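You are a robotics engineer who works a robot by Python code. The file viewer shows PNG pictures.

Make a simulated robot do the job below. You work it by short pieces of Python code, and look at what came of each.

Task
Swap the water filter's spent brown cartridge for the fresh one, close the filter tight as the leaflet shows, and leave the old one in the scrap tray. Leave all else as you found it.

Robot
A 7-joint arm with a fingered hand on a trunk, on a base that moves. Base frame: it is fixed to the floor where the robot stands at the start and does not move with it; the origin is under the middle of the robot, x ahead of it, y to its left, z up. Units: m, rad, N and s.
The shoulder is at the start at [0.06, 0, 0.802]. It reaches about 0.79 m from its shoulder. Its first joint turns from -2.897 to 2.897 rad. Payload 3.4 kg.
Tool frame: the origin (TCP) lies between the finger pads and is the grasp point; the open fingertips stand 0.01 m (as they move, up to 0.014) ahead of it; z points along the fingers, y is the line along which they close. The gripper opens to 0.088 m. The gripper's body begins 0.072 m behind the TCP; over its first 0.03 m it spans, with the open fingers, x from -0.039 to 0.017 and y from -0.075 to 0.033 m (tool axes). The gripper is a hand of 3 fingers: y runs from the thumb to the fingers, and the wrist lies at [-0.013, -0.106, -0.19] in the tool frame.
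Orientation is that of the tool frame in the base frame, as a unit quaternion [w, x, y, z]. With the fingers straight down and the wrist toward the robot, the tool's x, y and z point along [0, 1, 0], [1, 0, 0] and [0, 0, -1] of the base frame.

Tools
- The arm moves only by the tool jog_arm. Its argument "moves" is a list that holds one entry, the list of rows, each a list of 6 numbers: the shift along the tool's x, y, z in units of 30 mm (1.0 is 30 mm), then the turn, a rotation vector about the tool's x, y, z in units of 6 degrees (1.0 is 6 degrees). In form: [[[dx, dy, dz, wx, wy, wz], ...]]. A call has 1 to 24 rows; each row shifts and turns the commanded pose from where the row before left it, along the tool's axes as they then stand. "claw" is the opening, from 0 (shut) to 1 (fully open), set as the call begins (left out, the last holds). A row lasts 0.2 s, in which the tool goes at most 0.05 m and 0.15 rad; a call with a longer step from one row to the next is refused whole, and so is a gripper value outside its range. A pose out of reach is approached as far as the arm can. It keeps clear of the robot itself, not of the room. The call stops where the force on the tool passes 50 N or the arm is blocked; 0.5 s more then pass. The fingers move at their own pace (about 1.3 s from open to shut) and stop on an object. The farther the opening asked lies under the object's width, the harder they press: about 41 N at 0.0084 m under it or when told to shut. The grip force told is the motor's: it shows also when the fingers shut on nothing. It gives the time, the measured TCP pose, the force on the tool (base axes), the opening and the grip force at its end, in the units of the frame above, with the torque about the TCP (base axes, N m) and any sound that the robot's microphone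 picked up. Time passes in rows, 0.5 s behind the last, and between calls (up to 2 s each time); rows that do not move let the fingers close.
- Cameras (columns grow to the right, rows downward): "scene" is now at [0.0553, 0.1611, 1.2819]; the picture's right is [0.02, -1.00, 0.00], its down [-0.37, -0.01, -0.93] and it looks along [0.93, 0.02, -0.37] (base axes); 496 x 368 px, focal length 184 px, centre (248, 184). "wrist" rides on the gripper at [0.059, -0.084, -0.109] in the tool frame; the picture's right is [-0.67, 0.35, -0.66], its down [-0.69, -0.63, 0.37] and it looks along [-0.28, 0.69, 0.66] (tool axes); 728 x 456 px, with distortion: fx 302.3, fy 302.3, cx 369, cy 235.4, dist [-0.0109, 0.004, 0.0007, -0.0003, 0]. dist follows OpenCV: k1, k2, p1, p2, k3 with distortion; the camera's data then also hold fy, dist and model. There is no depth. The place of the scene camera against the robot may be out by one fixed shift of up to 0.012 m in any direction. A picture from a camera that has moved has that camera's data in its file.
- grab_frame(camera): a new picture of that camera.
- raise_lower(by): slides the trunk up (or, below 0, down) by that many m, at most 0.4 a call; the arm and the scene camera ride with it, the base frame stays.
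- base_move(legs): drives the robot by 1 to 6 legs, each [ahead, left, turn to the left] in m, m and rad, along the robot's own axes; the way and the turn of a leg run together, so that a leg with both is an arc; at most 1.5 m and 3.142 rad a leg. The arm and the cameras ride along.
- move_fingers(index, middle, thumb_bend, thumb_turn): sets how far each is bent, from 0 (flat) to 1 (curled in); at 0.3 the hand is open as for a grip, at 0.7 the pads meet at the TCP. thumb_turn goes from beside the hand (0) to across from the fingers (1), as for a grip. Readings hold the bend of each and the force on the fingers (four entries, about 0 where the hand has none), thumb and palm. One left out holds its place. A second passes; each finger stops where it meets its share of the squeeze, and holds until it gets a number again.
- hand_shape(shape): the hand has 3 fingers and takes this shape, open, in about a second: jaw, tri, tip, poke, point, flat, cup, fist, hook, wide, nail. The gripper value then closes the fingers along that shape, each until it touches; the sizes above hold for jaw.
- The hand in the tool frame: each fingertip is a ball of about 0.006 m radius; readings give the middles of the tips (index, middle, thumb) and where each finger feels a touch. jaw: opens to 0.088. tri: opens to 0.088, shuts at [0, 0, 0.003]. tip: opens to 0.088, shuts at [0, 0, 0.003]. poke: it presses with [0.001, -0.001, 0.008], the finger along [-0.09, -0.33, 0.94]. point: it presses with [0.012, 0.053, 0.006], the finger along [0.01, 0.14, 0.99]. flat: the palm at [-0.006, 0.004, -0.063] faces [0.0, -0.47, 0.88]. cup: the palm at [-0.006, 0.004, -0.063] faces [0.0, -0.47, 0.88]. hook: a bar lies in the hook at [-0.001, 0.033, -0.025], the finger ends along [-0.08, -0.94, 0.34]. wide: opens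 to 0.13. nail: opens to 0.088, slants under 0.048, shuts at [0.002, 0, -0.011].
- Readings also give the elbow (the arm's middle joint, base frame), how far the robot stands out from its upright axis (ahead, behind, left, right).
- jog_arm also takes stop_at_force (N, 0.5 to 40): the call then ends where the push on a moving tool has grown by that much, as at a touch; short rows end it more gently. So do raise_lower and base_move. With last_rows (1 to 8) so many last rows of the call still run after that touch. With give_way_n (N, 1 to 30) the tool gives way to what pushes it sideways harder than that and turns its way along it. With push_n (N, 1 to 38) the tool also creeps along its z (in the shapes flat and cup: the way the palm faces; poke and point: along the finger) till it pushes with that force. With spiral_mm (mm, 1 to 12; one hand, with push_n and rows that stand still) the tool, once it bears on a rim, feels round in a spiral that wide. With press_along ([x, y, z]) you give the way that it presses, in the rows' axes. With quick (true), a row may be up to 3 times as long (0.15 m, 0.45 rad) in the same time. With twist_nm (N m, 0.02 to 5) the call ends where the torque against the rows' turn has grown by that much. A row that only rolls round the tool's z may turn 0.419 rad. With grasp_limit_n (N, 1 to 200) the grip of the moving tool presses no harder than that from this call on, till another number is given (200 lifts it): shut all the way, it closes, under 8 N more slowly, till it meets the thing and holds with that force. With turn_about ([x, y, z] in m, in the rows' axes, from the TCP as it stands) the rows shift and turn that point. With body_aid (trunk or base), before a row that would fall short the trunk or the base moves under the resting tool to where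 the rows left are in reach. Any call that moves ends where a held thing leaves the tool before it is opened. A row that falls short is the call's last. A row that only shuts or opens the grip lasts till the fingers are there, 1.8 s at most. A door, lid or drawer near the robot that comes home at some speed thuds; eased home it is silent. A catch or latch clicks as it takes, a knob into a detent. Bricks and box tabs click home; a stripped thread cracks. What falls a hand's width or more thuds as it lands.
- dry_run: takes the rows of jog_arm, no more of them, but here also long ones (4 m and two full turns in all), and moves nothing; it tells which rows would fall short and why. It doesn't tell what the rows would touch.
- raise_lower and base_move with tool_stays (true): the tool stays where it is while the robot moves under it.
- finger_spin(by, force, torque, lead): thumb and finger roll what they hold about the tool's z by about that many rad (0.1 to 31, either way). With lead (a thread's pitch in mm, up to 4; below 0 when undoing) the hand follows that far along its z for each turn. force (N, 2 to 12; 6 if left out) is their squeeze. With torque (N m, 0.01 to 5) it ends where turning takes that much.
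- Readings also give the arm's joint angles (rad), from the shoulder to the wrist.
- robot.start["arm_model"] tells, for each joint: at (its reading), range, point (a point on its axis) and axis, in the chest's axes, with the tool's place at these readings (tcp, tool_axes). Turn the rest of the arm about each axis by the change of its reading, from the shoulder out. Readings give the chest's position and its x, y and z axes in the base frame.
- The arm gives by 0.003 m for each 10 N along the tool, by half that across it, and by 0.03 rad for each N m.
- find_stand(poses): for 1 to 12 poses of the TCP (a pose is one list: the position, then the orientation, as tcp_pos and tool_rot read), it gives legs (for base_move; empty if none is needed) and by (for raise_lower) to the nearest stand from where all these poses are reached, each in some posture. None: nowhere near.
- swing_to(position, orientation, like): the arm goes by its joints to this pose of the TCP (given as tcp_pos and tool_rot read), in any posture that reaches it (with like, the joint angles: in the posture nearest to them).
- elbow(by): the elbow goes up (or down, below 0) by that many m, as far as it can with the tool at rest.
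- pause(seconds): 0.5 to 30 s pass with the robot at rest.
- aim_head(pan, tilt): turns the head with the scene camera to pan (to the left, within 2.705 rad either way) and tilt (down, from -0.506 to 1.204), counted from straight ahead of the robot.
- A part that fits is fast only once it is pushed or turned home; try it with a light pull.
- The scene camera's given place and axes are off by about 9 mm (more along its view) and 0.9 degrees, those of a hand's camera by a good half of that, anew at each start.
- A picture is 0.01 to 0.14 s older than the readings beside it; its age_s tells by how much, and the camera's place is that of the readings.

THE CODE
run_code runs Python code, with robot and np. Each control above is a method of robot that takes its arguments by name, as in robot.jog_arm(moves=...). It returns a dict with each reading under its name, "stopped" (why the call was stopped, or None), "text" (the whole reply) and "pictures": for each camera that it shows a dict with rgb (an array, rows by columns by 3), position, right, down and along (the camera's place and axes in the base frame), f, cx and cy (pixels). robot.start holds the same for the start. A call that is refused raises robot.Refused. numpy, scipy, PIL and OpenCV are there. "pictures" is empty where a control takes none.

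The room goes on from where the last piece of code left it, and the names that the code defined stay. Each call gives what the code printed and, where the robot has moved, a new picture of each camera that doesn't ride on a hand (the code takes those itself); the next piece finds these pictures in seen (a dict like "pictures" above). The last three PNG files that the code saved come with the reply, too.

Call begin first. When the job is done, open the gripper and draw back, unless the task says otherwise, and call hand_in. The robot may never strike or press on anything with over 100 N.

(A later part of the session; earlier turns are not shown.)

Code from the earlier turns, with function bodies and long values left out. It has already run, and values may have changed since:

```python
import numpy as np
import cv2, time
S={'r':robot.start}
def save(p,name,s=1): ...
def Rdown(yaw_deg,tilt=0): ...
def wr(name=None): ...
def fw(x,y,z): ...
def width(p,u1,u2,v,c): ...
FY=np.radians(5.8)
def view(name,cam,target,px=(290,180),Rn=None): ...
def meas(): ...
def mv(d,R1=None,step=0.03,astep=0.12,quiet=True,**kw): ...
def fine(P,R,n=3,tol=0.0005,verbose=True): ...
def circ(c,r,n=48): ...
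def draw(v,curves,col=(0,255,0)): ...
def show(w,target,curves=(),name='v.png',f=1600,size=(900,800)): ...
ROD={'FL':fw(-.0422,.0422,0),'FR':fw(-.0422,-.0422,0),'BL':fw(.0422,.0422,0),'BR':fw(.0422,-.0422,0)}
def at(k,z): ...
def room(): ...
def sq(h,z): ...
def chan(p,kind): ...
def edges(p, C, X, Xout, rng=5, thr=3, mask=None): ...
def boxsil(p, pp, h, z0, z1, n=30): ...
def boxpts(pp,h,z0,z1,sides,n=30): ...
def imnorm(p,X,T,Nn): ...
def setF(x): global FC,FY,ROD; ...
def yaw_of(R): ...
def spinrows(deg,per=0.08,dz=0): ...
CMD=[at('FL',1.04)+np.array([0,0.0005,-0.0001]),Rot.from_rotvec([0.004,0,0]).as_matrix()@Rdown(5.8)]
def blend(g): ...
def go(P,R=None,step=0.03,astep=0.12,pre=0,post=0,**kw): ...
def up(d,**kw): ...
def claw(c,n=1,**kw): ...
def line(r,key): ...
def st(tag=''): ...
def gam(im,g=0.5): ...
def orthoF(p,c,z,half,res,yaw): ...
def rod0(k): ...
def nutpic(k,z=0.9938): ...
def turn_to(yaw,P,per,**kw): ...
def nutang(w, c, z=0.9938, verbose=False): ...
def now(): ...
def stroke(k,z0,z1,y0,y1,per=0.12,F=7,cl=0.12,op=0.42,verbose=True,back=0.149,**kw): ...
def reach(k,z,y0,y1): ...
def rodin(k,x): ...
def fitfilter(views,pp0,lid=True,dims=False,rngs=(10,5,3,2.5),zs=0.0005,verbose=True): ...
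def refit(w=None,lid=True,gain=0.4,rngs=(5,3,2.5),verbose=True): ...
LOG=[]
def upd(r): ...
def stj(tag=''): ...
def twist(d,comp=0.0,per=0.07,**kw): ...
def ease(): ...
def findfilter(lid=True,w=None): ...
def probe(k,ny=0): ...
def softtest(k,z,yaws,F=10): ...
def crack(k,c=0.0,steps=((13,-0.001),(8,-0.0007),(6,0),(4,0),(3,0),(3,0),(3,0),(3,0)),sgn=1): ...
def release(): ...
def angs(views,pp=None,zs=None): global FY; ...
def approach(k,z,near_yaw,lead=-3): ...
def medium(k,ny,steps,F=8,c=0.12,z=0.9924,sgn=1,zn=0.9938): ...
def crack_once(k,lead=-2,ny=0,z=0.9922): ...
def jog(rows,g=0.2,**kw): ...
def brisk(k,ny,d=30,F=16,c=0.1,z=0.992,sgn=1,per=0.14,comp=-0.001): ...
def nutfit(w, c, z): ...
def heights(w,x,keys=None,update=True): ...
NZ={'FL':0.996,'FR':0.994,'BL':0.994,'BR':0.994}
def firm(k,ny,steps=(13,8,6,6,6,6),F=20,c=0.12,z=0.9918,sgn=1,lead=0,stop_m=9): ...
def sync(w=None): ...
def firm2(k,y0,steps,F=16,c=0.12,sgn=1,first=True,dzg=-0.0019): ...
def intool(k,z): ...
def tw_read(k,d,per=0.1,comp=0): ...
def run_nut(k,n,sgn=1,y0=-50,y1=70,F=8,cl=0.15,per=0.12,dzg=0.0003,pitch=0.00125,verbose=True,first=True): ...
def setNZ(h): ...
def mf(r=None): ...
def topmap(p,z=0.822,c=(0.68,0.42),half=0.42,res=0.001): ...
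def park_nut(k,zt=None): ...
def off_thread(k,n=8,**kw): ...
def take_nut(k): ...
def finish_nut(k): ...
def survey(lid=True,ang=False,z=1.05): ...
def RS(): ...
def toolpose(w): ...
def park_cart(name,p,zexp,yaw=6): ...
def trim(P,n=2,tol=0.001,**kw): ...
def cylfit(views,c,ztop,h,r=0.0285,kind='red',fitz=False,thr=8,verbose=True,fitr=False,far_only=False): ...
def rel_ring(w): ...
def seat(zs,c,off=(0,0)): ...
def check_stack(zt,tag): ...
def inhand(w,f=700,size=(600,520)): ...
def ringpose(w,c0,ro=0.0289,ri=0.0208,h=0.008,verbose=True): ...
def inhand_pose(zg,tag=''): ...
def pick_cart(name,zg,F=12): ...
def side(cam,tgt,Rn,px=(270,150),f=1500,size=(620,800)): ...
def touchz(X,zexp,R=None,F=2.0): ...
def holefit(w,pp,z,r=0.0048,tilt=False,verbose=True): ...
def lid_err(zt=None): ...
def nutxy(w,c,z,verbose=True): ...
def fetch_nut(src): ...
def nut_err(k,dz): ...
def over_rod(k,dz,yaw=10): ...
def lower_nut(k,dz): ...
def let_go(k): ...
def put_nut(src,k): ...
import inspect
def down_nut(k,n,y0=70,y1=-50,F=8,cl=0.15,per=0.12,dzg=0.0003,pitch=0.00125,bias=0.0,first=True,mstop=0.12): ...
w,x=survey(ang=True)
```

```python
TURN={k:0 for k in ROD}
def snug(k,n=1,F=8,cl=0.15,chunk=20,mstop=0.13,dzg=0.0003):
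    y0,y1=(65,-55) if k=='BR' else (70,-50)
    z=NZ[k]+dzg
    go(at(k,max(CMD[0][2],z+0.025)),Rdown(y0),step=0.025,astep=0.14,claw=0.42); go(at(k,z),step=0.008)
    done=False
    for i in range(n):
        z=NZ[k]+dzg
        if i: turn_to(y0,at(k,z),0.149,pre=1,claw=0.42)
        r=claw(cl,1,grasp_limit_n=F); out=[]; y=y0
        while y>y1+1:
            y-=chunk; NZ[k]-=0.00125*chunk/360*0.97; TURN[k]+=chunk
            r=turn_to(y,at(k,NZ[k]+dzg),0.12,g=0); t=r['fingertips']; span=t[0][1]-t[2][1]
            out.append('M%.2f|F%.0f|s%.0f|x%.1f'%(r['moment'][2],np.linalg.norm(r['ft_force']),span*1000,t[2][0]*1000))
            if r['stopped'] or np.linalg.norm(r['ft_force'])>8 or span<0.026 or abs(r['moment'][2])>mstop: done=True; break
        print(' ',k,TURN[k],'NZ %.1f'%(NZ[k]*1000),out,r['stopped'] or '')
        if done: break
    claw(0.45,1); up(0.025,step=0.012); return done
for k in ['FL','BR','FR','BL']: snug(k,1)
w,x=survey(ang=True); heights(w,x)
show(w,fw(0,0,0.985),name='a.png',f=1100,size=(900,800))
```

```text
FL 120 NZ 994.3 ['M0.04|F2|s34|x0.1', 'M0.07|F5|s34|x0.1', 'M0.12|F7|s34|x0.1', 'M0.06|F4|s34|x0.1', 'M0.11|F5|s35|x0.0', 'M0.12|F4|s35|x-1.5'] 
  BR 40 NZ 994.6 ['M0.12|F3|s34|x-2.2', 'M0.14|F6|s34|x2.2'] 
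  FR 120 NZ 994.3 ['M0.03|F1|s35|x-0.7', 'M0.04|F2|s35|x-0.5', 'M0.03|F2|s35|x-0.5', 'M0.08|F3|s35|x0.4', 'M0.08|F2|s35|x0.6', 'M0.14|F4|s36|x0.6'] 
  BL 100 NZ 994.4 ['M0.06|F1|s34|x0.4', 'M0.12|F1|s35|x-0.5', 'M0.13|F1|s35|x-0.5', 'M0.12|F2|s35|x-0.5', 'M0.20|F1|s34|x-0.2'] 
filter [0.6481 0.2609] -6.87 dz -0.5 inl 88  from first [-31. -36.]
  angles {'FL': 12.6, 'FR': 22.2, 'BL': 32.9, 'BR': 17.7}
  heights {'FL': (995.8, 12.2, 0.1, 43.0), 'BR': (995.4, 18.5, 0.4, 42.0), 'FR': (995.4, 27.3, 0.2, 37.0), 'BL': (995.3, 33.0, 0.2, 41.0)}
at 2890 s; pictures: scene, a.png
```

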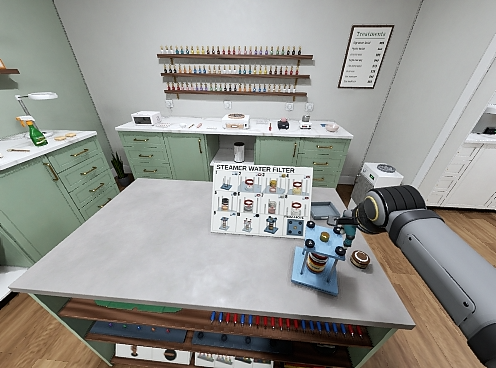

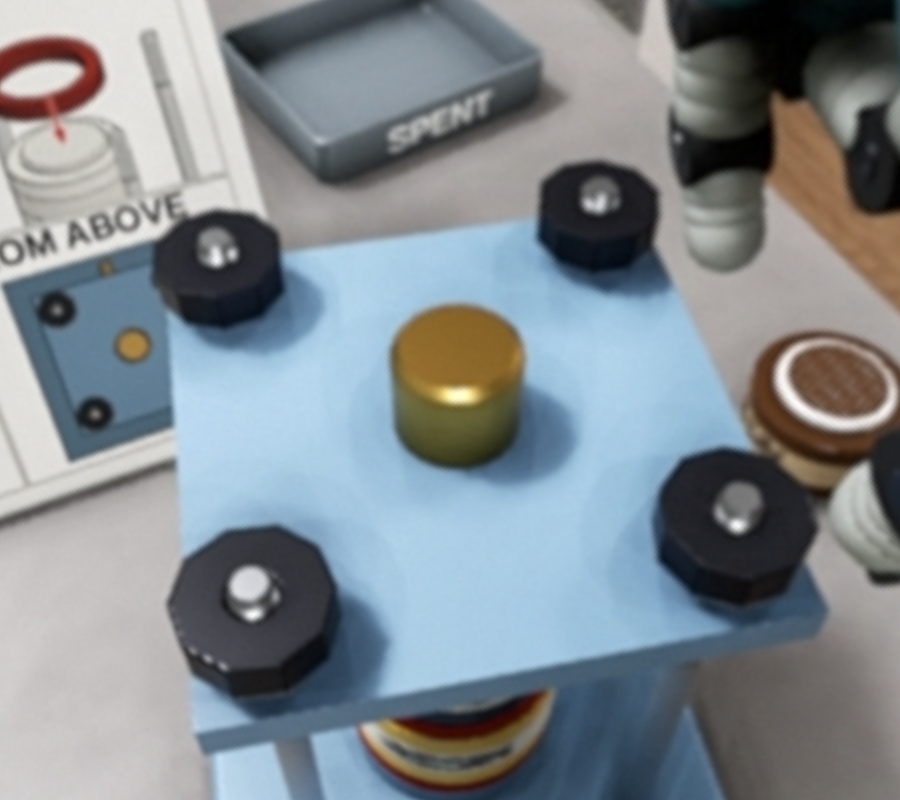

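```python
ANG={k:0.0 for k in ROD}
def tighten(k,y0=45,steps=(15,15,12,12,12,12,12),F=18,c=0.1,mstop=0.27,dzg=0.0,lead=3,fmax=9):
    z=NZ[k]+dzg
    a0=S['A'].get(k); 
    approach(k,z,y0,lead=lead)
    r=claw(c,2,grasp_limit_n=min(F,8))
    if F>8 and not r['stopped']: r=claw(c,2 if F>25 else 1,grasp_limit_n=F)
    t=r['fingertips']; span0=t[0][1]-t[2][1]; print('  shut span %.1f'%(span0*1000),'F',r['ft_force'],'Mz',r['moment'][2],r['stopped'] or '')
    last=a0; peak=0
    if not r['stopped'] and span0>0.026:
      for i,d in enumerate(steps):
        r=twist(-d,0.0004*(i<2),per=0.08); t=r['fingertips']; span=t[0][1]-t[2][1]; w=wr()
        try: a=nutang(w,ROD[k],NZ[k])
        except Exception: a=None
        da=None
        if a and last is not None:
            da=(last-a[0]+10)%36-10; ANG[k]+=da; last=a[0]
        m=r['moment'][2]; peak=max(peak,m)
        print('   tw',d,'Mz',m,'F',r['ft_force'],'span %.1f thx %.1f'%(span*1000,t[2][0]*1000),'ang',a and a[0],'d',da and round(da,1),'ff',r['finger forces'][0],r['finger forces'][4],r['stopped'] or '',line(r,'sound') or '')
        if r['stopped'] or np.linalg.norm(r['ft_force'])>fmax or span<max(0.025,span0-0.005) or m>=mstop or (peak>0.25 and m<0.6*peak): break
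    claw(c,1,grasp_limit_n=6); claw(0.45,1); CMD[0]=at(k,z); up(0.025,step=0.012)
    print(' ',k,'turned in all',round(ANG[k],1))
S['A']={'FL': 12.4, 'FR': 25.0, 'BL': 33.0, 'BR': 18.0}
tighten('FL')
w,x=survey(ang=True); heights(w,x)
```

```text
at t 2895.9  p [0.6118, 0.3085, 0.9957] yaw 62.3 F [-0.5, 0.1, -0.3] M [0.0, 0.02, -0.02] gap 0.0384 ff [0.0, 0.0, 0.1]
  shut span 32.0 F [2.2, 0.9, 0.4] Mz -0.04 
   tw 15 Mz 0.08 F [4.1, -3.6, 0.2] span 33.7 thx 3.9 ang 31.0 d 17.4 ff 17.9 16.1  
   tw 15 Mz 0.07 F [2.8, -3.8, 0.9] span 32.8 thx 0.1 ang 20.2 d 10.8 ff 16.9 16.6  
   tw 12 Mz 0.08 F [2.9, -1.6, 0.6] span 33.6 thx 0.7 ang 10.3 d 9.9 ff 17.6 16.6  
   tw 12 Mz 0.1 F [3.6, -3.2, 1.8] span 33.6 thx 0.7 ang 0.3 d 10.0 ff 18.8 16.7  
   tw 12 Mz 0.17 F [3.1, -1.9, 3.2] span 32.1 thx -2.7 ang 33.7 d 2.6 ff 20.0 17.8  
   tw 12 Mz 0.2 F [0.4, -8.4, 1.7] span 31.8 thx -1.8 ang 32.6 d 1.1 ff 17.7 19.7  
   tw 12 Mz 0.16 F [4.0, -0.2, 1.1] span 32.0 thx 8.4 ang 33.5 d -0.9 ff 16.9 12.7  
  FL turned in all 50.9
filter [0.6479 0.2617] -6.99 dz -0.8 inl 82  from first [-31. -35.]
  angles {'FL': 32.6, 'FR': 23.8, 'BL': 32.2, 'BR': 18.3}
  heights {'FL': (995.6, 32.8, -0.1, 38.0), 'BR': (995.3, 18.2, 0.2, 47.0), 'FR': (995.3, 23.4, 0.2, 36.0), 'BL': (995.1, 35.6, -0.2, 42.0)}
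at 2913 s; pictures: scene
```

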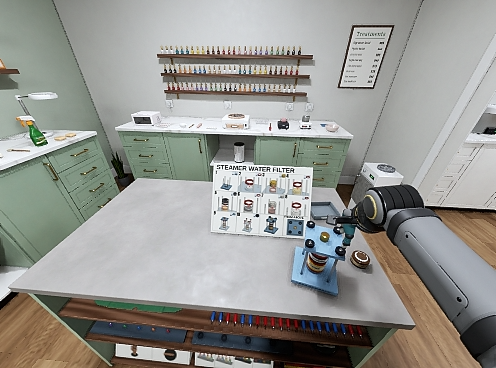

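```python
for k in ['BR','FR','BL']:
    print(k); tighten(k,y0=40,mstop=0.2)
    w,x=survey(ang=True)
heights(w,x)
show(w,fw(0,0,0.985),name='a.png',f=1100,size=(900,800))
```

```text
BR
at t 2917.6  p [0.6838, 0.2145, 0.9965] yaw 32.5 F [1.0, 0.0, 0.3] M [0.01, 0.01, 0.0] gap 0.0392 ff [0.1, 0.0, 0.0]
  shut span 33.9 F [1.5, 1.0, 0.4] Mz 0.0 
   tw 15 Mz 0.08 F [1.2, -0.1, 2.6] span 33.6 thx -0.9 ang 6.8 d 11.5 ff 17.7 16.6  
   tw 15 Mz 0.08 F [1.4, -0.6, 2.4] span 35.7 thx -0.2 ang 25.7 d 17.1 ff 18.2 17.0  
   tw 12 Mz 0.1 F [-1.5, -2.8, 0.7] span 34.6 thx 0.9 ang 15.1 d 10.6 ff 15.3 17.9  
   tw 12 Mz 0.08 F [-0.8, -1.7, 0.3] span 34.6 thx 0.9 ang 11.7 d 3.4 ff 16.0 16.4  
   tw 12 Mz 0.12 F [-0.4, -0.6, 2.5] span 34.9 thx 0.9 ang 5.4 d 6.3 ff 16.9 17.0  
   tw 12 Mz 0.15 F [0.7, -0.6, 0.8] span 34.2 thx 0.8 ang None d None ff 16.7 16.8  
   tw 12 Mz 0.15 F [0.3, 0.8, 2.3] span 34.2 thx 0.8 ang 20.5 d 20.9 ff 17.4 17.3  
  BR turned in all 69.8
filter [0.647 0.261] -7.13 dz -1.3 inl 91  from first [-32. -36.]
  angles {'FL': 32.2, 'FR': 22.2, 'BL': 32.2, 'BR': 20.9}
FR
at t 2939.6  p [0.5986, 0.2259, 0.9945] yaw 36.1 F [-0.7, -0.8, 0.4] M [-0.02, 0.0, 0.03] gap 0.0394 ff [0.1, 0.0, 0.0]
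  shut span 33.8 F [2.8, 1.3, -0.5] Mz -0.06 
   tw 15 Mz 0.11 F [1.2, 1.9, -1.2] span 33.1 thx -2.8 ang 24.6 d -2.4 ff 17.7 15.3  
   tw 15 Mz 0.13 F [1.0, 2.2, 0.3] span 33.8 thx -0.7 ang 4.1 d 20.5 ff 17.2 15.4  
   tw 12 Mz 0.15 F [3.7, 0.2, 0.1] span 33.8 thx -0.7 ang 31.8 d 8.3 ff 18.0 14.3  
   tw 12 Mz 0.14 F [3.5, 0.6, -0.1] span 34.2 thx 0.2 ang 19.9 d 11.9 ff 17.7 14.6  
   tw 12 Mz 0.22 F [1.3, 0.4, 0.8] span 34.2 thx 0.2 ang 7.7 d 12.2 ff 17.5 16.4  
  FR turned in all 50.5
filter [0.6477 0.2614] -7.19 dz -0.0 inl 90  from first [-31. -35.]
  angles {'FL': 32.6, 'FR': 8.4, 'BL': 31.8, 'BR': 19.8}
BL
at t 2959.7  p [0.6936, 0.2966, 0.9936] yaw 45.6 F [-0.1, 0.0, -0.3] M [0.04, 0.0, -0.01] gap 0.0395 ff [0.0, 0.0, 0.0]
  shut span 33.2 F [-0.1, 3.5, 0.5] Mz 0.12 
   tw 15 Mz 0.17 F [0.8, 3.2, 1.1] span 34.2 thx -1.6 ang 27.3 d 4.5 ff 18.4 16.3  
   tw 15 Mz 0.15 F [4.7, 2.1, 0.0] span 34.2 thx -1.6 ang 14.2 d 13.1 ff 18.6 14.9  
   tw 12 Mz 0.18 F [2.6, 2.9, -0.5] span 33.7 thx -0.4 ang 3.7 d 10.5 ff 18.5 15.2  
   tw 12 Mz 0.22 F [2.5, 1.2, -0.2] span 33.7 thx -0.4 ang 28.6 d 11.1 ff 18.4 15.4  
  BL turned in all 39.2
filter [0.6472 0.2618] -7.33 dz -0.0 inl 89  from first [-32. -35.]
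  angles {'FL': 32.8, 'FR': 8.9, 'BL': 26.4, 'BR': 18.6}
  heights {'FL': (995.9, 34.0, 0.0, 40.0), 'BR': (995.2, 19.5, 1.4, 50.0), 'FR': (995.8, 6.7, 0.9, 40.0), 'BL': (995.1, 24.0, 0.7, 44.0)}
at 2974 s; pictures: scene, a.png
```

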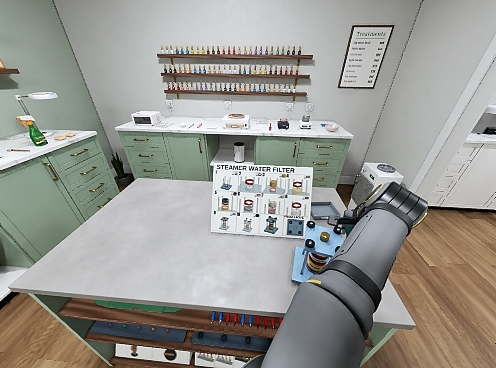

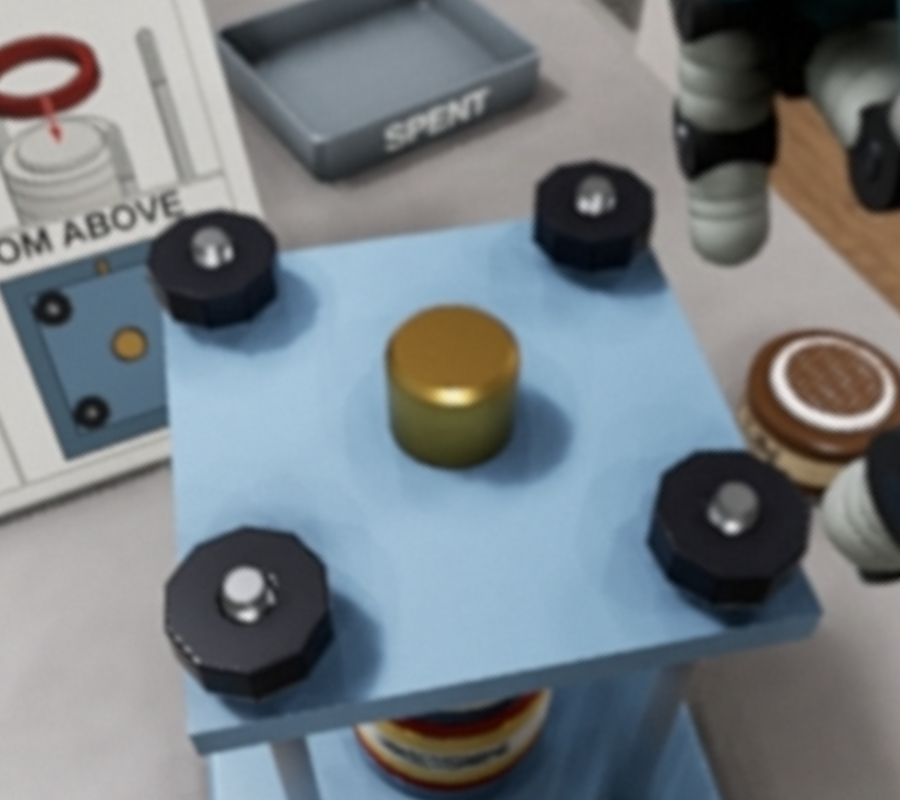

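```python
for k in ['BR','FL']:
    print(k); tighten(k,y0=40,steps=(14,12,10,10,10,10,10,10),F=27,c=0.03,mstop=0.3,dzg=0.0002)
    w,x=survey(ang=True)
heights(w,x)
```

```text
BR
at t 2977.5  p [0.6842, 0.2135, 0.9938] yaw 32.4 F [-0.3, 0.0, 0.8] M [-0.04, 0.01, 0.0] gap 0.0393 ff [0.0, 0.0, 0.0]
  shut span 31.9 F [0.1, 0.1, -0.3] Mz 0.0 
   tw 14 Mz 0.06 F [-1.7, 1.9, -0.9] span 33.0 thx -1.8 ang 15.6 d 3.0 ff 26.5 26.7  
   tw 12 Mz 0.09 F [1.8, 0.1, 0.4] span 32.6 thx -0.7 ang 2.3 d 13.3 ff 27.0 25.9  
   tw 10 Mz 0.15 F [0.2, -1.5, 0.0] span 32.1 thx -0.6 ang 23.9 d 14.4 ff 27.2 26.9  
   tw 10 Mz 0.17 F [-0.4, 0.4, -0.6] span 33.4 thx -0.2 ang 14.0 d 9.9 ff 26.6 27.4  
   tw 10 Mz 0.13 F [-0.4, 1.5, 0.0] span 33.4 thx -0.2 ang 5.2 d 8.8 ff 26.6 27.4  
   tw 10 Mz 0.25 F [-0.1, 1.3, 0.0] span 33.0 thx -2.1 ang 0.6 d 4.6 ff 27.2 28.2  
   tw 10 Mz 0.13 F [-4.2, -2.8, 0.1] span 30.8 thx -1.4 ang 0.1 d 0.5 ff 22.4 26.1  
   tw 10 Mz 0.28 F [-4.4, -3.5, 0.7] span 31.5 thx -3.9 ang 0.8 d -0.7 ff 24.3 28.5  
  BR turned in all 123.6
filter [0.6478 0.2612] -7.2 dz -1.1 inl 89  from first [-31. -35.]
  angles {'FL': 32.6, 'FR': 8.1, 'BL': 24.9, 'BR': 35.1}
FL
at t 3002.0  p [0.6109, 0.3097, 0.9964] yaw 46.3 F [0.5, -1.3, 0.3] M [-0.01, 0.04, -0.03] gap 0.0385 ff [0.0, 0.0, 0.0]
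  shut span 32.1 F [1.5, -0.9, 0.6] Mz -0.07 
   tw 14 Mz 0.06 F [0.3, 1.4, 3.6] span 32.5 thx -4.6 ang 33.8 d -1.2 ff 27.2 26.0  
   tw 12 Mz 0.34 F [2.4, 3.7, 0.3] span 30.8 thx -5.4 ang 32.4 d 1.4 ff 31.3 27.9  
  FL turned in all 51.1
filter [0.6475 0.2618] -7.2 dz -0.3 inl 88  from first [-31. -35.]
  angles {'FL': 31.4, 'FR': 8.0, 'BL': 25.4, 'BR': 33.6}
  heights {'FL': (996.3, 33.4, -0.1, 47.0), 'BR': (995.1, 0.1, 0.9, 50.0), 'FR': (995.5, 9.2, 1.1, 37.0), 'BL': (995.2, 21.0, 0.3, 48.0)}
at 3014 s; pictures: scene
```

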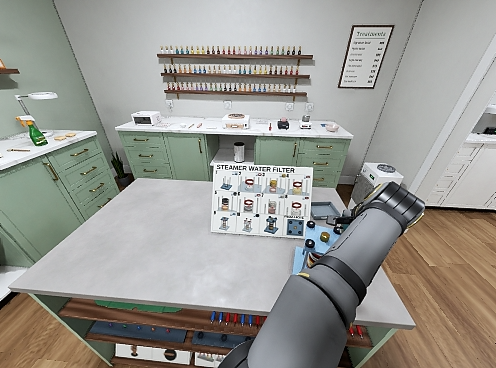

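```python
for k in ['FR','BL']:
    print(k); tighten(k,y0=40,steps=(14,10,8,8,8,8,8,8),F=27,c=0.03,mstop=0.3,dzg=0.0002)
    w,x=survey(ang=True)
heights(w,x)
show(w,fw(0,0,0.985),name='a.png',f=1100,size=(900,800))
```

```text
FR
at t 3018.6  p [0.5993, 0.2237, 0.995] yaw 57.6 F [-0.5, -0.7, -0.7] M [0.01, 0.03, 0.01] gap 0.0398 ff [0.1, 0.0, 0.0]
  shut span 32.8 F [-0.3, 1.4, -0.1] Mz 0.05 
   tw 14 Mz 0.15 F [-1.7, 1.9, 0.1] span 32.2 thx -3.3 ang 7.5 d 0.5 ff 26.8 25.8  
   tw 10 Mz 0.16 F [-3.4, 3.4, 0.1] span 30.6 thx 0.3 ang 2.2 d 5.3 ff 26.7 24.1  
   tw 8 Mz 0.25 F [-1.4, 5.5, -0.7] span 33.1 thx 0.3 ang 31.4 d 6.8 ff 28.7 23.5  
   tw 8 Mz 0.27 F [-1.2, 5.2, 0.3] span 32.3 thx 3.3 ang 21.3 d 10.1 ff 27.7 23.4  
   tw 8 Mz 0.27 F [-0.2, 6.1, -1.6] span 32.3 thx 3.3 ang 13.5 d 7.8 ff 27.9 23.9  
   tw 8 Mz 0.05 F [14.2, 6.2, -2.0] span -6.2 thx 9.1 ang 8.0 d 5.5 ff 21.6 0.0 stopped in row 2: the held thing left the tool; the commanded pose is now the measured one 
  FR turned in all 86.5
filter [0.647  0.2624] -7.26 dz -0.2 inl 87  from first [-32. -34.]
  angles {'FL': 31.4, 'FR': 8.8, 'BL': 25.0, 'BR': 34.0}
BL
at t 3040.1  p [0.6935, 0.2983, 0.995] yaw 38.8 F [0.4, -0.2, 0.6] M [0.01, 0.0, -0.03] gap 0.0393 ff [0.0, 0.0, 0.1]
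  shut span 32.1 F [-0.7, 3.8, -0.1] Mz 0.08 
   tw 14 Mz 0.15 F [-2.8, 5.4, 0.5] span 26.9 thx -3.7 ang 24.2 d 0.8 ff 28.6 25.0  
  BL turned in all 40.0
filter [0.6465 0.2607] -7.62 dz -0.3 inl 93  from first [-32. -36.]
  angles {'FL': 31.4, 'FR': 10.0, 'BL': 21.4, 'BR': 34.8}
  heights {'FL': (996.2, 31.8, -0.1, 46.0), 'BR': (995.1, 34.5, 1.0, 53.0), 'FR': (995.4, 10.4, 1.2, 44.0), 'BL': (995.1, 18.2, 0.4, 44.0)}
at 3051 s; pictures: scene, a.png
```

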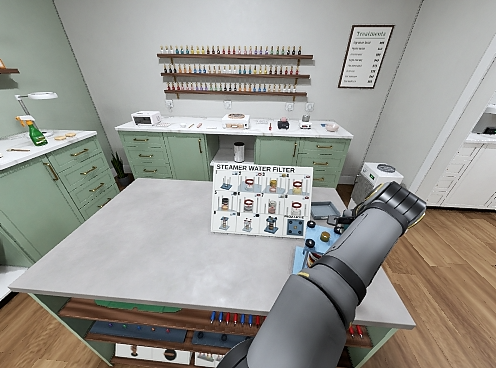

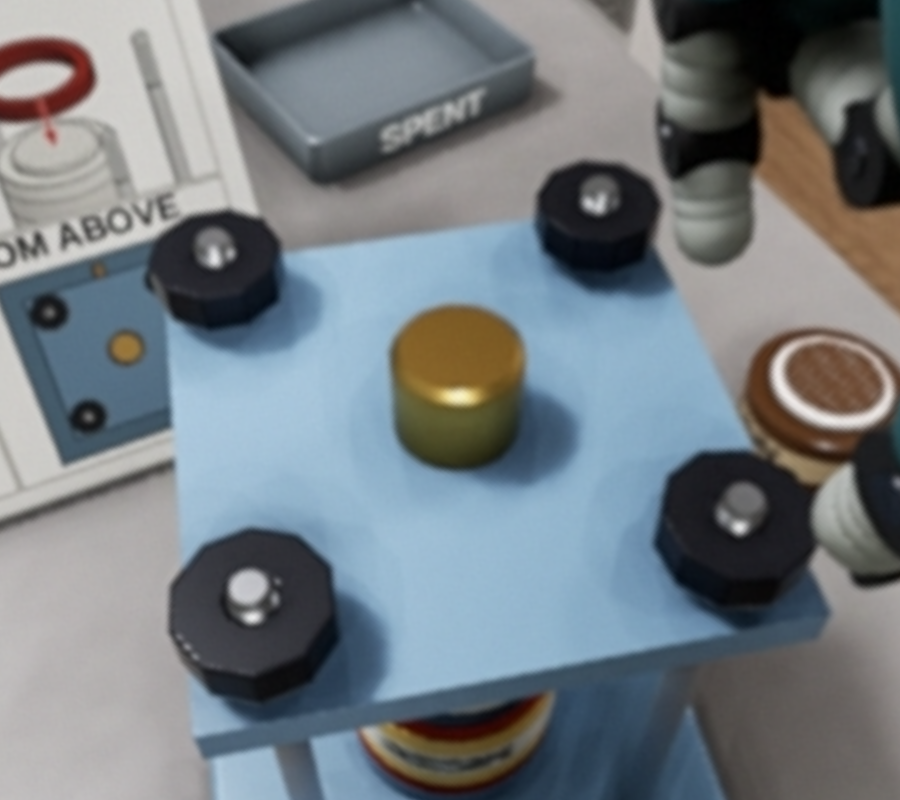

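```python
for k in ROD: NZ[k]=0.9940
def see_nut(k):
    w=wr(); P,R=toolpose(w); a=nutang(w,ROD[k],NZ[k])
    if a is None: return None,None,w,0
    c=ROD[k][:2]+a[3]/1000
    return c,a[0],w,a[1]
def centre(k,y0,z,lead=0,n=3):
    a=S['A'].get(k) or 0
    fl=lambda a: y0+((np.degrees(FY)+a+18+lead-y0+18)%36-18)
    yaw=fl(a)
    go(at(k,max(CMD[0][2],z+0.025)),Rdown(yaw),step=0.025,claw=0.45); go(at(k,z+0.008),step=0.012,post=1)
    c,a,w,m=see_nut(k)
    if c is not None: 
        y0=yaw; yaw=fl(a); print('  above: off',((c-ROD[k][:2])*1000).round(1),'ang',a,m)
    else: c=ROD[k][:2]
    go(at(c,z),Rdown(yaw),step=0.004,post=1)
    for i in range(n):
        c2,a2,w,m=see_nut(k); P,R=toolpose(w)
        if c2 is not None and m>=25: c=0.5*(c+c2); a=a2
        e=at(c,z)-P; et=R.T@e
        print('  at: e tool',(et*1000).round(1),'ang',a2,m,'yaw %.1f'%yaw_of(R),'flat %.1f'%fl(a))
        if abs(et[0])<0.0005 and abs(et[1])<0.001 and abs(et[2])<0.0007 or i==n-1: break
        go(CMD[0]+e*0.8,step=0.002,post=1,g=0)
    S['A'][k]=a; return w
w=centre('BL',40,NZ['BL']-0.0002)
show(w,at('BL',0.99),[circ(at('BL',0.994),0.013)],name='a.png',f=1600,size=(700,600))
```

```text
  above: off [ 0.7 -1.1] ang 19.4 54
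  at: e tool [ 1.6 -1.6  0.5] ang 20.7 57 yaw 30.1 flat 31.3
  at: e tool [ 0.  -0.7  0.5] ang 20.7 56 yaw 30.0 flat 31.3
at 3056 s; pictures: scene, a.png
```

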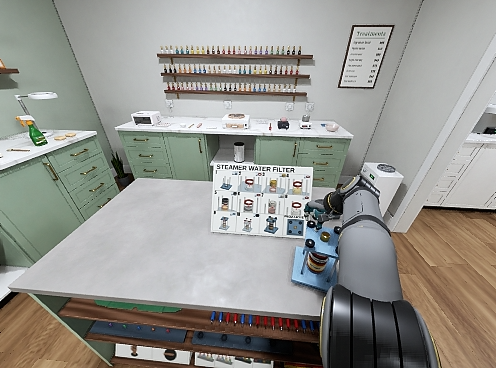

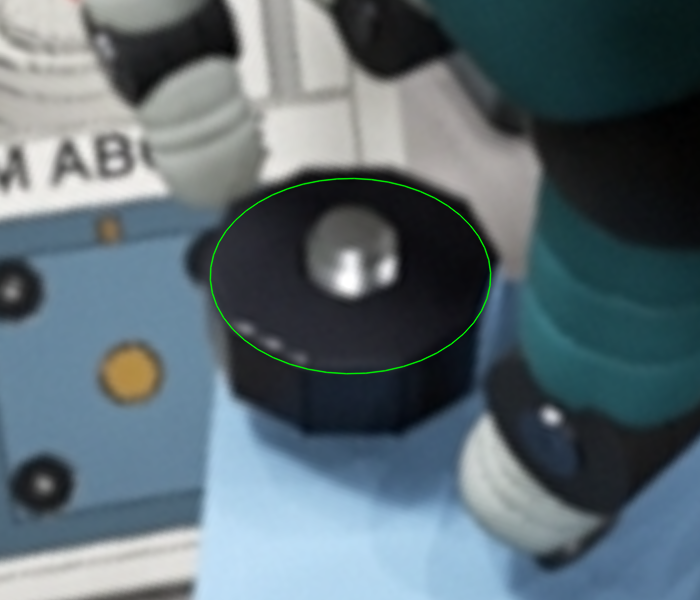

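```python
def stroke(k,steps=(12,8,6,6,6),F=27,c=0.03,mstop=0.4,fmax=9):
    z=CMD[0][2]; P0=CMD[0].copy(); last=S['A'][k]
    r=claw(c,2,grasp_limit_n=8); t=r['fingertips']; print('  soft span %.1f'%((t[0][1]-t[2][1])*1000),'x',t[0][0],t[2][0],'F',r['ft_force'])
    r=claw(c,2,grasp_limit_n=F)
    t=r['fingertips']; span0=t[0][1]-t[2][1]; print('  shut span %.1f'%(span0*1000),'x',t[0][0],t[2][0],'F',r['ft_force'],'Mz',r['moment'][2],r['stopped'] or '')
    peak=0
    if not r['stopped'] and span0>0.027:
      for i,d in enumerate(steps):
        r=twist(-d,0.0004*(i<2),per=0.07); t=r['fingertips']; span=t[0][1]-t[2][1]
        try: c_,a,w,n=see_nut(k)
        except Exception: a=None
        da=None
        if a is not None:
            da=(last-a+10)%36-10; ANG[k]+=da; last=a; S['A'][k]=a
        m=r['moment'][2]; peak=max(peak,m)
        print('   tw',d,'Mz',m,'F',r['ft_force'],'span %.1f x %.1f %.1f'%(span*1000,t[0][0]*1000,t[2][0]*1000),'ang',a,'d',da and round(da,1),'ff',r['finger forces'][0],r['finger forces'][4],r['stopped'] or '',line(r,'sound') or '')
        if r['stopped'] or np.linalg.norm(r['ft_force'])>fmax or span<max(0.025,span0-0.004) or m>=mstop or (peak>0.25 and m<0.6*peak): break
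    claw(c,1,grasp_limit_n=6); claw(0.45,1); CMD[0]=P0
    c_,a,w,n=see_nut(k)
    if a is not None: ANG[k]+=(last-a+18)%36-18; S['A'][k]=a
    print(' ',k,'angle',a,'turned in all',round(ANG[k],1)); return w
ANG['BL']=44
w=stroke('BL')
```

```text
soft span 34.5 x -0.0006 0.0 F [0.6, 0.6, -0.1]
  shut span 32.1 x -0.0006 0.0005 F [-0.1, -0.1, -0.4] Mz -0.04 
   tw 12 Mz 0.06 F [1.1, 1.7, 0.3] span 33.3 x 1.6 -2.5 ang 21.4 d -0.7 ff 26.2 25.0  
   tw 8 Mz 0.15 F [2.9, 3.1, -0.1] span 30.9 x 1.6 -4.6 ang 20.8 d 0.6 ff 29.2 26.0  
   tw 6 Mz 0.24 F [3.8, 3.3, 0.2] span 33.7 x 2.8 -4.0 ang 12.3 d 8.5 ff 29.5 25.7  
   tw 6 Mz 0.24 F [3.9, -0.6, 0.3] span 32.7 x 1.3 -0.4 ang 2.1 d 10.2 ff 27.7 24.4  
   tw 6 Mz 0.24 F [2.6, -0.9, 0.1] span 32.7 x -0.1 2.2 ang 29.2 d 8.9 ff 26.1 24.4  
  BL angle 27.7 turned in all 73.0
at 3066 s; pictures: scene
```

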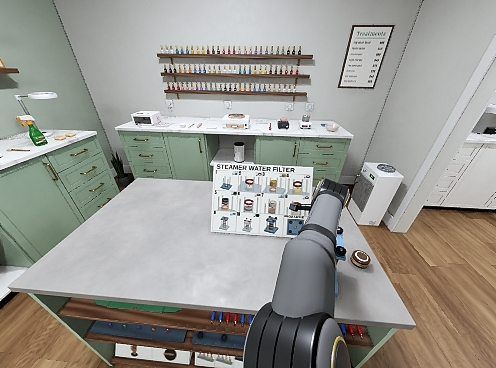

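```python
def recentre(k,y0,z,lead=0,n=3):
    a=S['A'].get(k) or 0
    fl=lambda a: y0+((np.degrees(FY)+a+18+lead-y0+18)%36-18)
    yaw=fl(a); y0=yaw
    go(at(CMD[0],z),Rdown(yaw),step=0.004,astep=0.13,post=1,claw=0.45); c=None
    for i in range(n):
        c2,a2,w,m=see_nut(k); P,R=toolpose(w)
        if c2 is not None and m>=25: c=c2 if c is None else 0.5*(c+c2); a=a2
        if c is None: c=ROD[k][:2]
        e=at(c,z)-P; et=R.T@e
        if abs(et[0])<0.0005 and abs(et[1])<0.001 and abs(et[2])<0.0007 or i==n-1: break
        go(CMD[0]+e*0.8,step=0.002,post=1,g=0)
    print('  at: e tool',(et*1000).round(1),'ang',a2,m,'yaw %.1f'%yaw_of(R),'flat %.1f'%fl(a))
    S['A'][k]=a; return w
recentre('BL',35,0.9938); w=stroke('BL',steps=(12,8,6,6,6,6))
```

```text
at: e tool [-0.4  0.3  0.5] ang 27.3 48 yaw 38.3 flat 37.9
  soft span 36.3 x -0.0002 -0.0003 F [0.4, 0.9, 1.3]
  shut span 33.4 x -0.0008 -0.0003 F [-1.3, 2.4, -0.7] Mz 0.03 
   tw 12 Mz 0.09 F [-3.0, 4.3, -0.5] span 33.1 x 2.2 -2.5 ang 26.7 d 0.6 ff 26.0 25.1  
   tw 8 Mz 0.13 F [-1.4, 1.5, 0.3] span 33.1 x 2.2 -2.5 ang 27.0 d -0.3 ff 24.2 24.6  
   tw 6 Mz 0.25 F [0.2, 1.6, -0.4] span 33.1 x 2.2 -2.5 ang 26.5 d 0.5 ff 27.0 25.9  
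   tw 6 Mz 0.37 F [4.0, 2.5, 0.1] span 33.2 x 2.2 -1.5 ang 23.2 d 3.3 ff 29.7 25.9  
   tw 6 Mz 0.49 F [2.5, -0.9, 0.5] span 33.3 x 2.2 -2.0 ang 22.4 d 0.8 ff 31.2 30.6  
  (off cmd by [ 2.6  7.7 -0.8] )
  (off cmd by [1.9 5.9 0. ] )
  BL angle 24.5 turned in all 75.8
at 3079 s; pictures: scene
```

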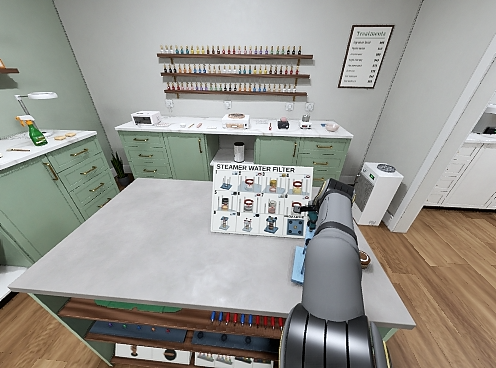

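```python
stj('now'); print(CMD[0]); print(LOG[-2][:700])
blend(1); up(0.025,step=0.008); st('up')
w,x=survey(ang=True); heights(w,x)
show(w,fw(0,0,0.985),name='a.png',f=1100,size=(900,800))
```

```text
now t 3078.8  p [0.695, 0.3021, 0.9929] yaw 0.3 F  [2.35, 3.49, 0.27] M [-0.02, 0.02, 0.01] gap 0.0408 ff [0.0, 0.0, 0.1]
      J [-1.335, 0.377, -1.632, 1.726, 0.583, 0.826, -0.335] chest [0.176, 0.2551, 0.946]  [1.92, -1.92]
[0.69346993 0.29550086 0.99287237]
time_s: 3077.0
tcp_pos: [0.6957, 0.3039, 0.9921]
tool_rot: [0.0, 0.704, 0.71, 0.003]
ft_force: [8.1, 10.6, 0.6]
mean force: [5.5, 6.21, 0.22]
moment: [-0.02, 0.01, -0.04]
finger_gap: 0.0187
finger_force: 7.8
shape: tip
bend: [0.62, 1.0, 0.62, 0.95]
finger forces: [6.1, 0.0, 0.0, 0.1, 11.7, 0.0]
fingertips: [[0.0002, 0.0151, 0.0034], [-0.0082, -0.0008, -0.0497], [0.0114, -0.0034, -0.0021]]
touch: [[-0.0006, 0.0114, 0.0032], -, [0.0071, -0.0041, -0.0018]]
joint angles: [-1.337, 0.375, -1.635, 1.728, 0.585, 0.824, -0.337]
elbow: [0.2825, 0.3477, 1.1888]
joints allow a turn about the tool's z of: [1.92, -1.92]
trunk travel left (down, up): [-0.42, 0.17]
robot x, y, heading: [0.1731, 0.2519, 0.11
  (off cmd by [-3.6 -5.3  1.1] )
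up t 3080.0  p [0.6914, 0.2968, 1.019] yaw 0.3 F [1.0, 0.6, -0.5] M [-0.01, 0.01, -0.03] gap 0.0408 ff [0.1, 0.0, 0.1]
  (off cmd by [-2.2 -4.2 -0.2] )
  (off cmd by [-0.8 -4.1 -1. ] )
filter [0.647  0.2619] -7.9 dz -0.0 inl 89  from first [-32. -35.]
  angles {'FL': 32.0, 'FR': 9.6, 'BL': 24.9, 'BR': 34.4}
  resync [-0.8 -2.7 -1. ]
  heights {'FL': (995.9, 32.8, -0.1, 39.0), 'BR': (995.2, 35.9, 1.2, 42.0), 'FR': (995.8, 8.3, 0.7, 38.0), 'BL': (995.1, 24.5, 0.7, 46.0)}
at 3083 s; pictures: scene, a.png
```

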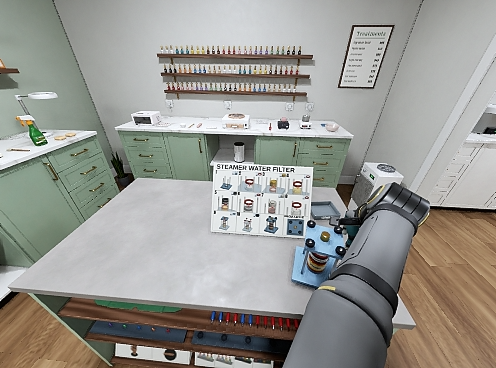

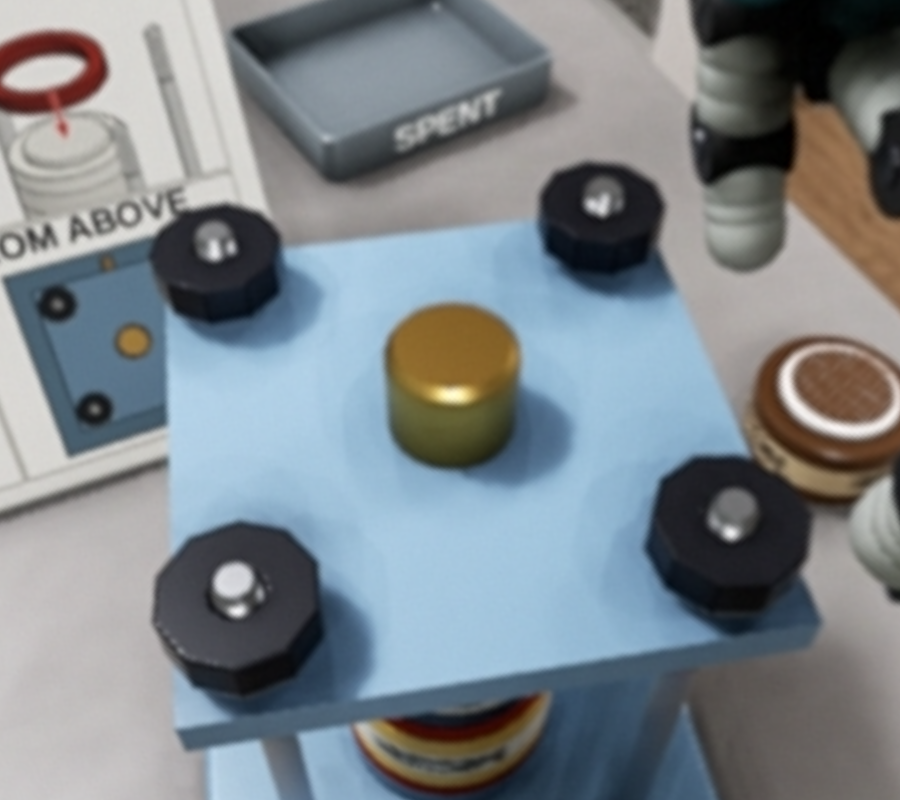

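```python
def stroke(k,steps=(12,8,6,6,6),F=27,c=0.03,mstop=0.4,fmax=9):
    z=CMD[0][2]; P0=CMD[0].copy(); last=S['A'][k]
    r=claw(c,2,grasp_limit_n=8); t=r['fingertips']; print('  soft span %.1f'%((t[0][1]-t[2][1])*1000),'x',t[0][0],t[2][0],'F',r['ft_force'])
    r=claw(c,2,grasp_limit_n=F)
    t=r['fingertips']; span0=t[0][1]-t[2][1]; print('  shut span %.1f'%(span0*1000),'x',t[0][0],t[2][0],'F',r['ft_force'],'Mz',r['moment'][2],r['stopped'] or '')
    peak=0; m=0
    if not r['stopped'] and span0>0.027:
      for i,d in enumerate(steps):
        r=twist(-d,0.0004*(i<2),per=0.07); t=r['fingertips']; span=t[0][1]-t[2][1]
        try: c_,a,w,n=see_nut(k)
        except Exception: a=None
        da=None
        if a is not None:
            da=(last-a+10)%36-10; ANG[k]+=da; last=a; S['A'][k]=a
        m=r['moment'][2]; peak=max(peak,m)
        print('   tw',d,'Mz',m,'F',r['ft_force'],'span %.1f x %.1f %.1f'%(span*1000,t[0][0]*1000,t[2][0]*1000),'ang',a,'d',da and round(da,1),'ff',r['finger forces'][0],r['finger forces'][4],r['stopped'] or '',line(r,'sound') or '')
        if r['stopped'] or np.linalg.norm(r['ft_force'])>fmax or span<max(0.025,span0-0.004) or m>=mstop or (peak>0.25 and m<0.6*peak): break
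    if not r['stopped'] and m>0.15:
        r=twist(min(14,m*32),0,per=0.1); print('   unwind Mz',r['moment'][2],'F',r['ft_force'])
    claw(c,1,grasp_limit_n=8); r=claw(0.45,1); CMD[0]=P0
    c_,a,w,n=see_nut(k)
    if a is not None: ANG[k]+=(last-a+18)%36-18; S['A'][k]=a
    print(' ',k,'angle',a,'turned in all',round(ANG[k],1),'F',r['ft_force']); return w
centre('FR',40,0.9938); w=stroke('FR',steps=(12,8,6,6,5,5),mstop=0.42)
```

```text
above: off [ 2.6 -1.2] ang 9.3 67
  at: e tool [ 0.5 -0.2  1.2] ang 11.5 86 yaw 55.8 flat 57.8
  at: e tool [ 1.  -1.6 -1.1] ang 10.3 84 yaw 55.8 flat 56.6
  at: e tool [ 0.3 -0.3  1.9] ang 10.3 74 yaw 55.8 flat 56.6
  soft span 35.7 x -0.0002 0.0004 F [0.6, 1.7, 0.7]
  shut span 32.8 x 0.001 -0.0001 F [0.5, 1.1, -0.6] Mz -0.02 
   tw 12 Mz 0.12 F [-2.7, 2.5, -0.3] span 33.8 x 1.6 -3.0 ang 9.9 d 0.4 ff 27.2 26.3  
   tw 8 Mz 0.23 F [-0.7, 2.5, -0.6] span 32.0 x 1.6 -5.7 ang 8.0 d 1.9 ff 30.0 27.8  
   tw 6 Mz 0.34 F [1.3, 1.7, -0.5] span 33.6 x 0.5 -1.9 ang 35.7 d 8.3 ff 30.1 28.0  
   tw 6 Mz 0.37 F [1.6, -0.6, 1.2] span 32.9 x 0.5 1.7 ang 23.5 d 12.2 ff 28.2 27.7  
  (off cmd by [ 5.2  6.  -0.6] )
   tw 5 Mz -0.05 F [14.2, 9.6, -3.4] span -9.9 x 1.6 12.0 ang 18.3 d 5.2 ff 16.8 0.1  
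  FR angle 20.0 turned in all 112.8 F [-0.1, 0.8, 0.3]
at 3103 s; pictures: scene
```

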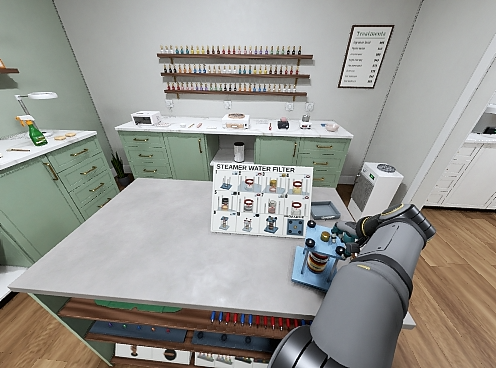

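```python
blend(1); up(0.025,step=0.008); st('up')
w,x=survey(ang=True); heights(w,x)
show(w,fw(0,0,0.985),name='a.png',f=1100,size=(900,800))
src=inspect.getsource(stroke).replace("peak=0; m=0","peak=0; m=0; tmin=0").replace("m=r['moment'][2]; peak=max(peak,m)","m=r['moment'][2]; peak=max(peak,m); tmin=min(tmin,t[2][0])").replace("or m>=mstop or","or m>=mstop or (m>0.2 and t[2][0]>tmin+0.003) or")
exec(src)
```

```text
(off cmd by [-3.5 -3.3 -0.7] )
up t 3104.6  p [0.6023, 0.2264, 1.0195] yaw 18.8 F [-0.2, 0.5, -0.3] M [0.03, -0.02, 0.0] gap 0.04 ff [0.1, 0.0, 0.1]
filter [0.6472 0.2602] -8.09 dz -0.4 inl 86  from first [-32. -36.]
  angles {'FL': 32.3, 'FR': 21.8, 'BL': 25.3, 'BR': 35.1}
  heights {'FL': (996.1, 32.2, -0.1, 39.0), 'BR': (995.1, 34.7, 0.8, 49.0), 'FR': (995.7, 20.1, 0.6, 39.0), 'BL': (995.1, 21.7, 0.4, 45.0)}
at 3108 s; pictures: scene, a.png
```

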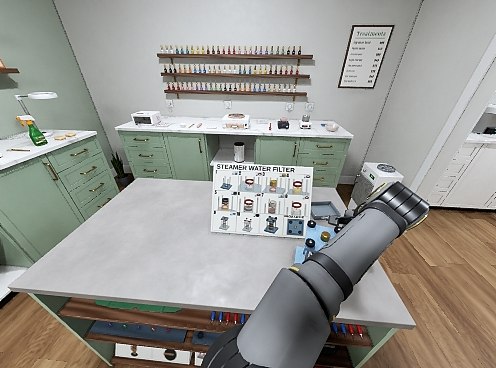

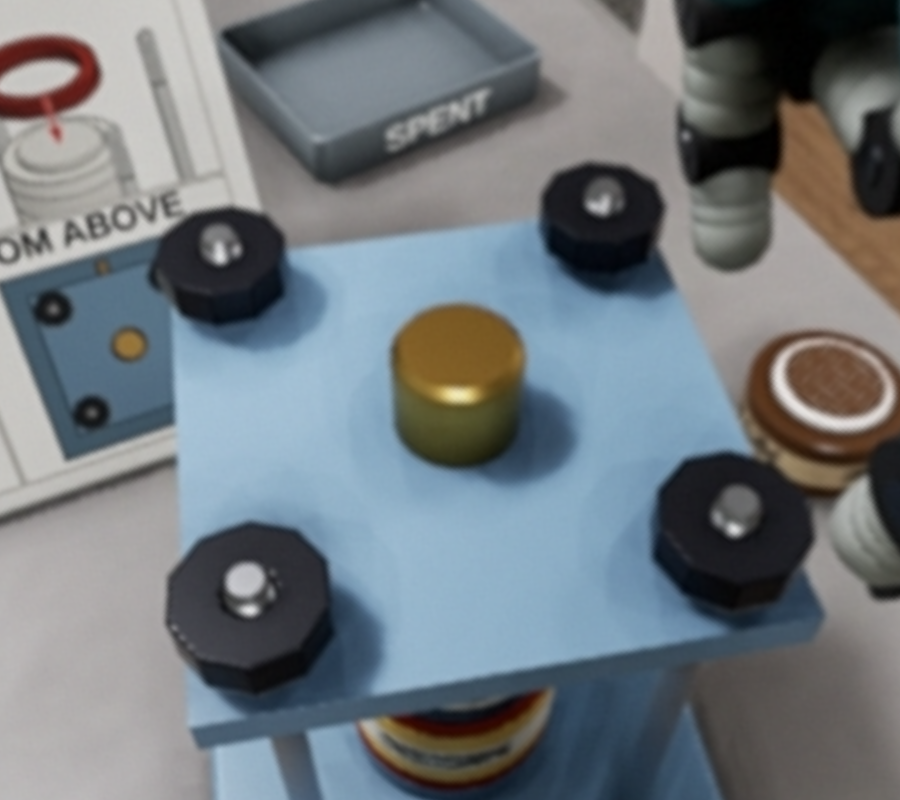

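```python
centre('FR',35,0.9940); w=stroke('FR',steps=(12,8,6,4,4,4),mstop=0.45)
```

```text
above: off [ 1.1 -1.8] ang 21.4 81
  at: e tool [1.7 0.6 0.5] ang 20.5 66 yaw 31.9 flat 30.6
  at: e tool [-0.5  1.   0.1] ang 22.5 65 yaw 31.9 flat 32.6
  at: e tool [ 0.5 -0.2 -0.4] ang 21.3 70 yaw 31.9 flat 31.4
  soft span 33.8 x -0.0002 -0.0002 F [2.0, 0.9, -0.3]
  shut span 33.4 x -0.0002 0.0005 F [-0.5, 0.7, -0.4] Mz 0.02 
   tw 12 Mz 0.15 F [1.4, 2.1, -0.9] span 32.3 x 0.9 -3.8 ang 20.4 d 0.9 ff 27.7 26.0  
   tw 8 Mz 0.3 F [2.8, 2.5, -0.1] span 31.6 x 2.3 -5.2 ang 19.3 d 1.1 ff 30.2 26.7  
  (off cmd by [-0.1 -4.5 -0.6] )
   tw 6 Mz 0.28 F [2.2, -5.9, 0.8] span 32.5 x 0.4 -1.6 ang 20.2 d -0.9 ff 24.9 27.5  
  (off cmd by [ 0.1 -4.7  0.3] )
   unwind Mz 0.2 F [5.7, -8.7, 0.3]
  FR angle 18.6 turned in all 115.5 F [0.3, 0.1, -0.2]
at 3124 s; pictures: scene
```

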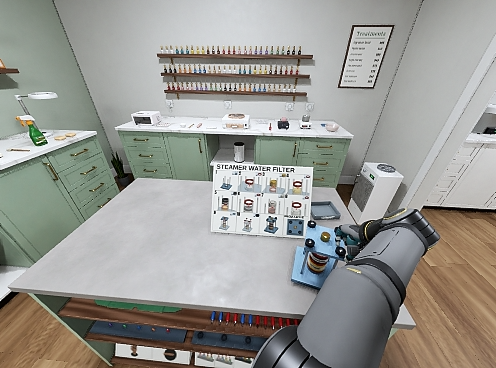

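```python
blend(1); recentre('FR',35,0.9938,lead=6); w=stroke('FR',steps=(12,8,5,4,3,3,3),F=36,c=0.0,mstop=0.45)
```

```text
at: e tool [-0.4  0.2  0.4] ang 19.0 61 yaw 34.8 flat 35.1
  soft span 35.1 x 0.0004 0.0009 F [1.2, 1.1, -0.3]
  shut span 33.8 x 0.0004 0.0014 F [-0.1, 0.0, 1.2] Mz 0.03 
   tw 12 Mz 0.06 F [-0.9, 2.7, 0.5] span 32.7 x 1.4 -3.7 ang 18.9 d 0.1 ff 34.2 32.9  
   tw 8 Mz 0.24 F [0.8, 4.6, 0.2] span 30.7 x 2.0 -5.1 ang 19.1 d -0.2 ff 37.0 34.2  
   tw 5 Mz 0.38 F [0.0, 2.7, -0.8] span 31.6 x 1.4 -3.9 ang 15.1 d 4.0 ff 38.4 36.7  
   tw 4 Mz 0.43 F [0.9, 0.9, -0.5] span 33.0 x 0.1 -0.2 ang 2.4 d 12.7 ff 36.4 35.3  
   unwind Mz 0.27 F [2.7, -4.5, 0.7]
  FR angle 0.9 turned in all 133.6 F [-0.7, 0.1, -0.1]
at 3137 s; pictures: scene
```

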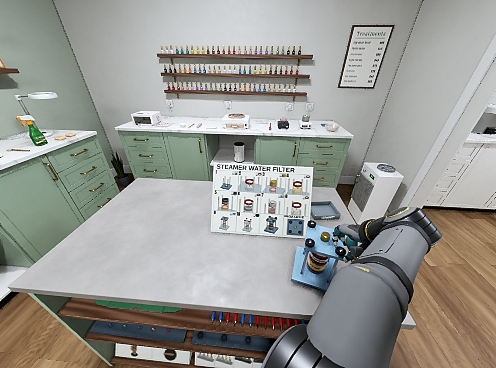

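```python
blend(1); up(0.025,step=0.008); w,x=survey(ang=True)
VN={}
for k in ['FR','FL','BL','BR']:
    go(at(k,1.025),Rdown(20),step=0.025,claw=0.5); go(at(k,1.004),step=0.01,post=3)
    VN[k]=[wr() for i in range(3)]; up(0.021,step=0.012)
ims=[]
for k in VN:
    w=VN[k][0]; a=nutang(w,ROD[k],0.994); c=ROD[k][:2]+a[3]/1000
    v=show(w,at(c,0.992),name=None,f=2200,size=(600,560)); im=np.ascontiguousarray(v['ov']); cv2.putText(im,k,(5,25),0,0.9,(255,0,0),2); ims.append(im); print(k,a)
save(np.vstack([np.hstack(ims[:2]),np.hstack(ims[2:])]),'a.png')
```

```text
filter [0.647  0.2597] -8.71 dz -0.0 inl 89 MOVED from first [-32. -37.]
  angles {'FL': 31.5, 'FR': 1.7, 'BL': 24.3, 'BR': 34.1}
FR (np.float64(2.1), 60, 0.08, array([-0.1,  0. ]))
FL (np.float64(32.5), 77, 0.06, array([-0.4,  1.3]))
BL (np.float64(22.8), 30, 0.04, array([-1.7,  1.1]))
BR (np.float64(35.3), 32, 0.07, array([-0.8,  1.3]))
at 3157 s; pictures: scene, a.png
```

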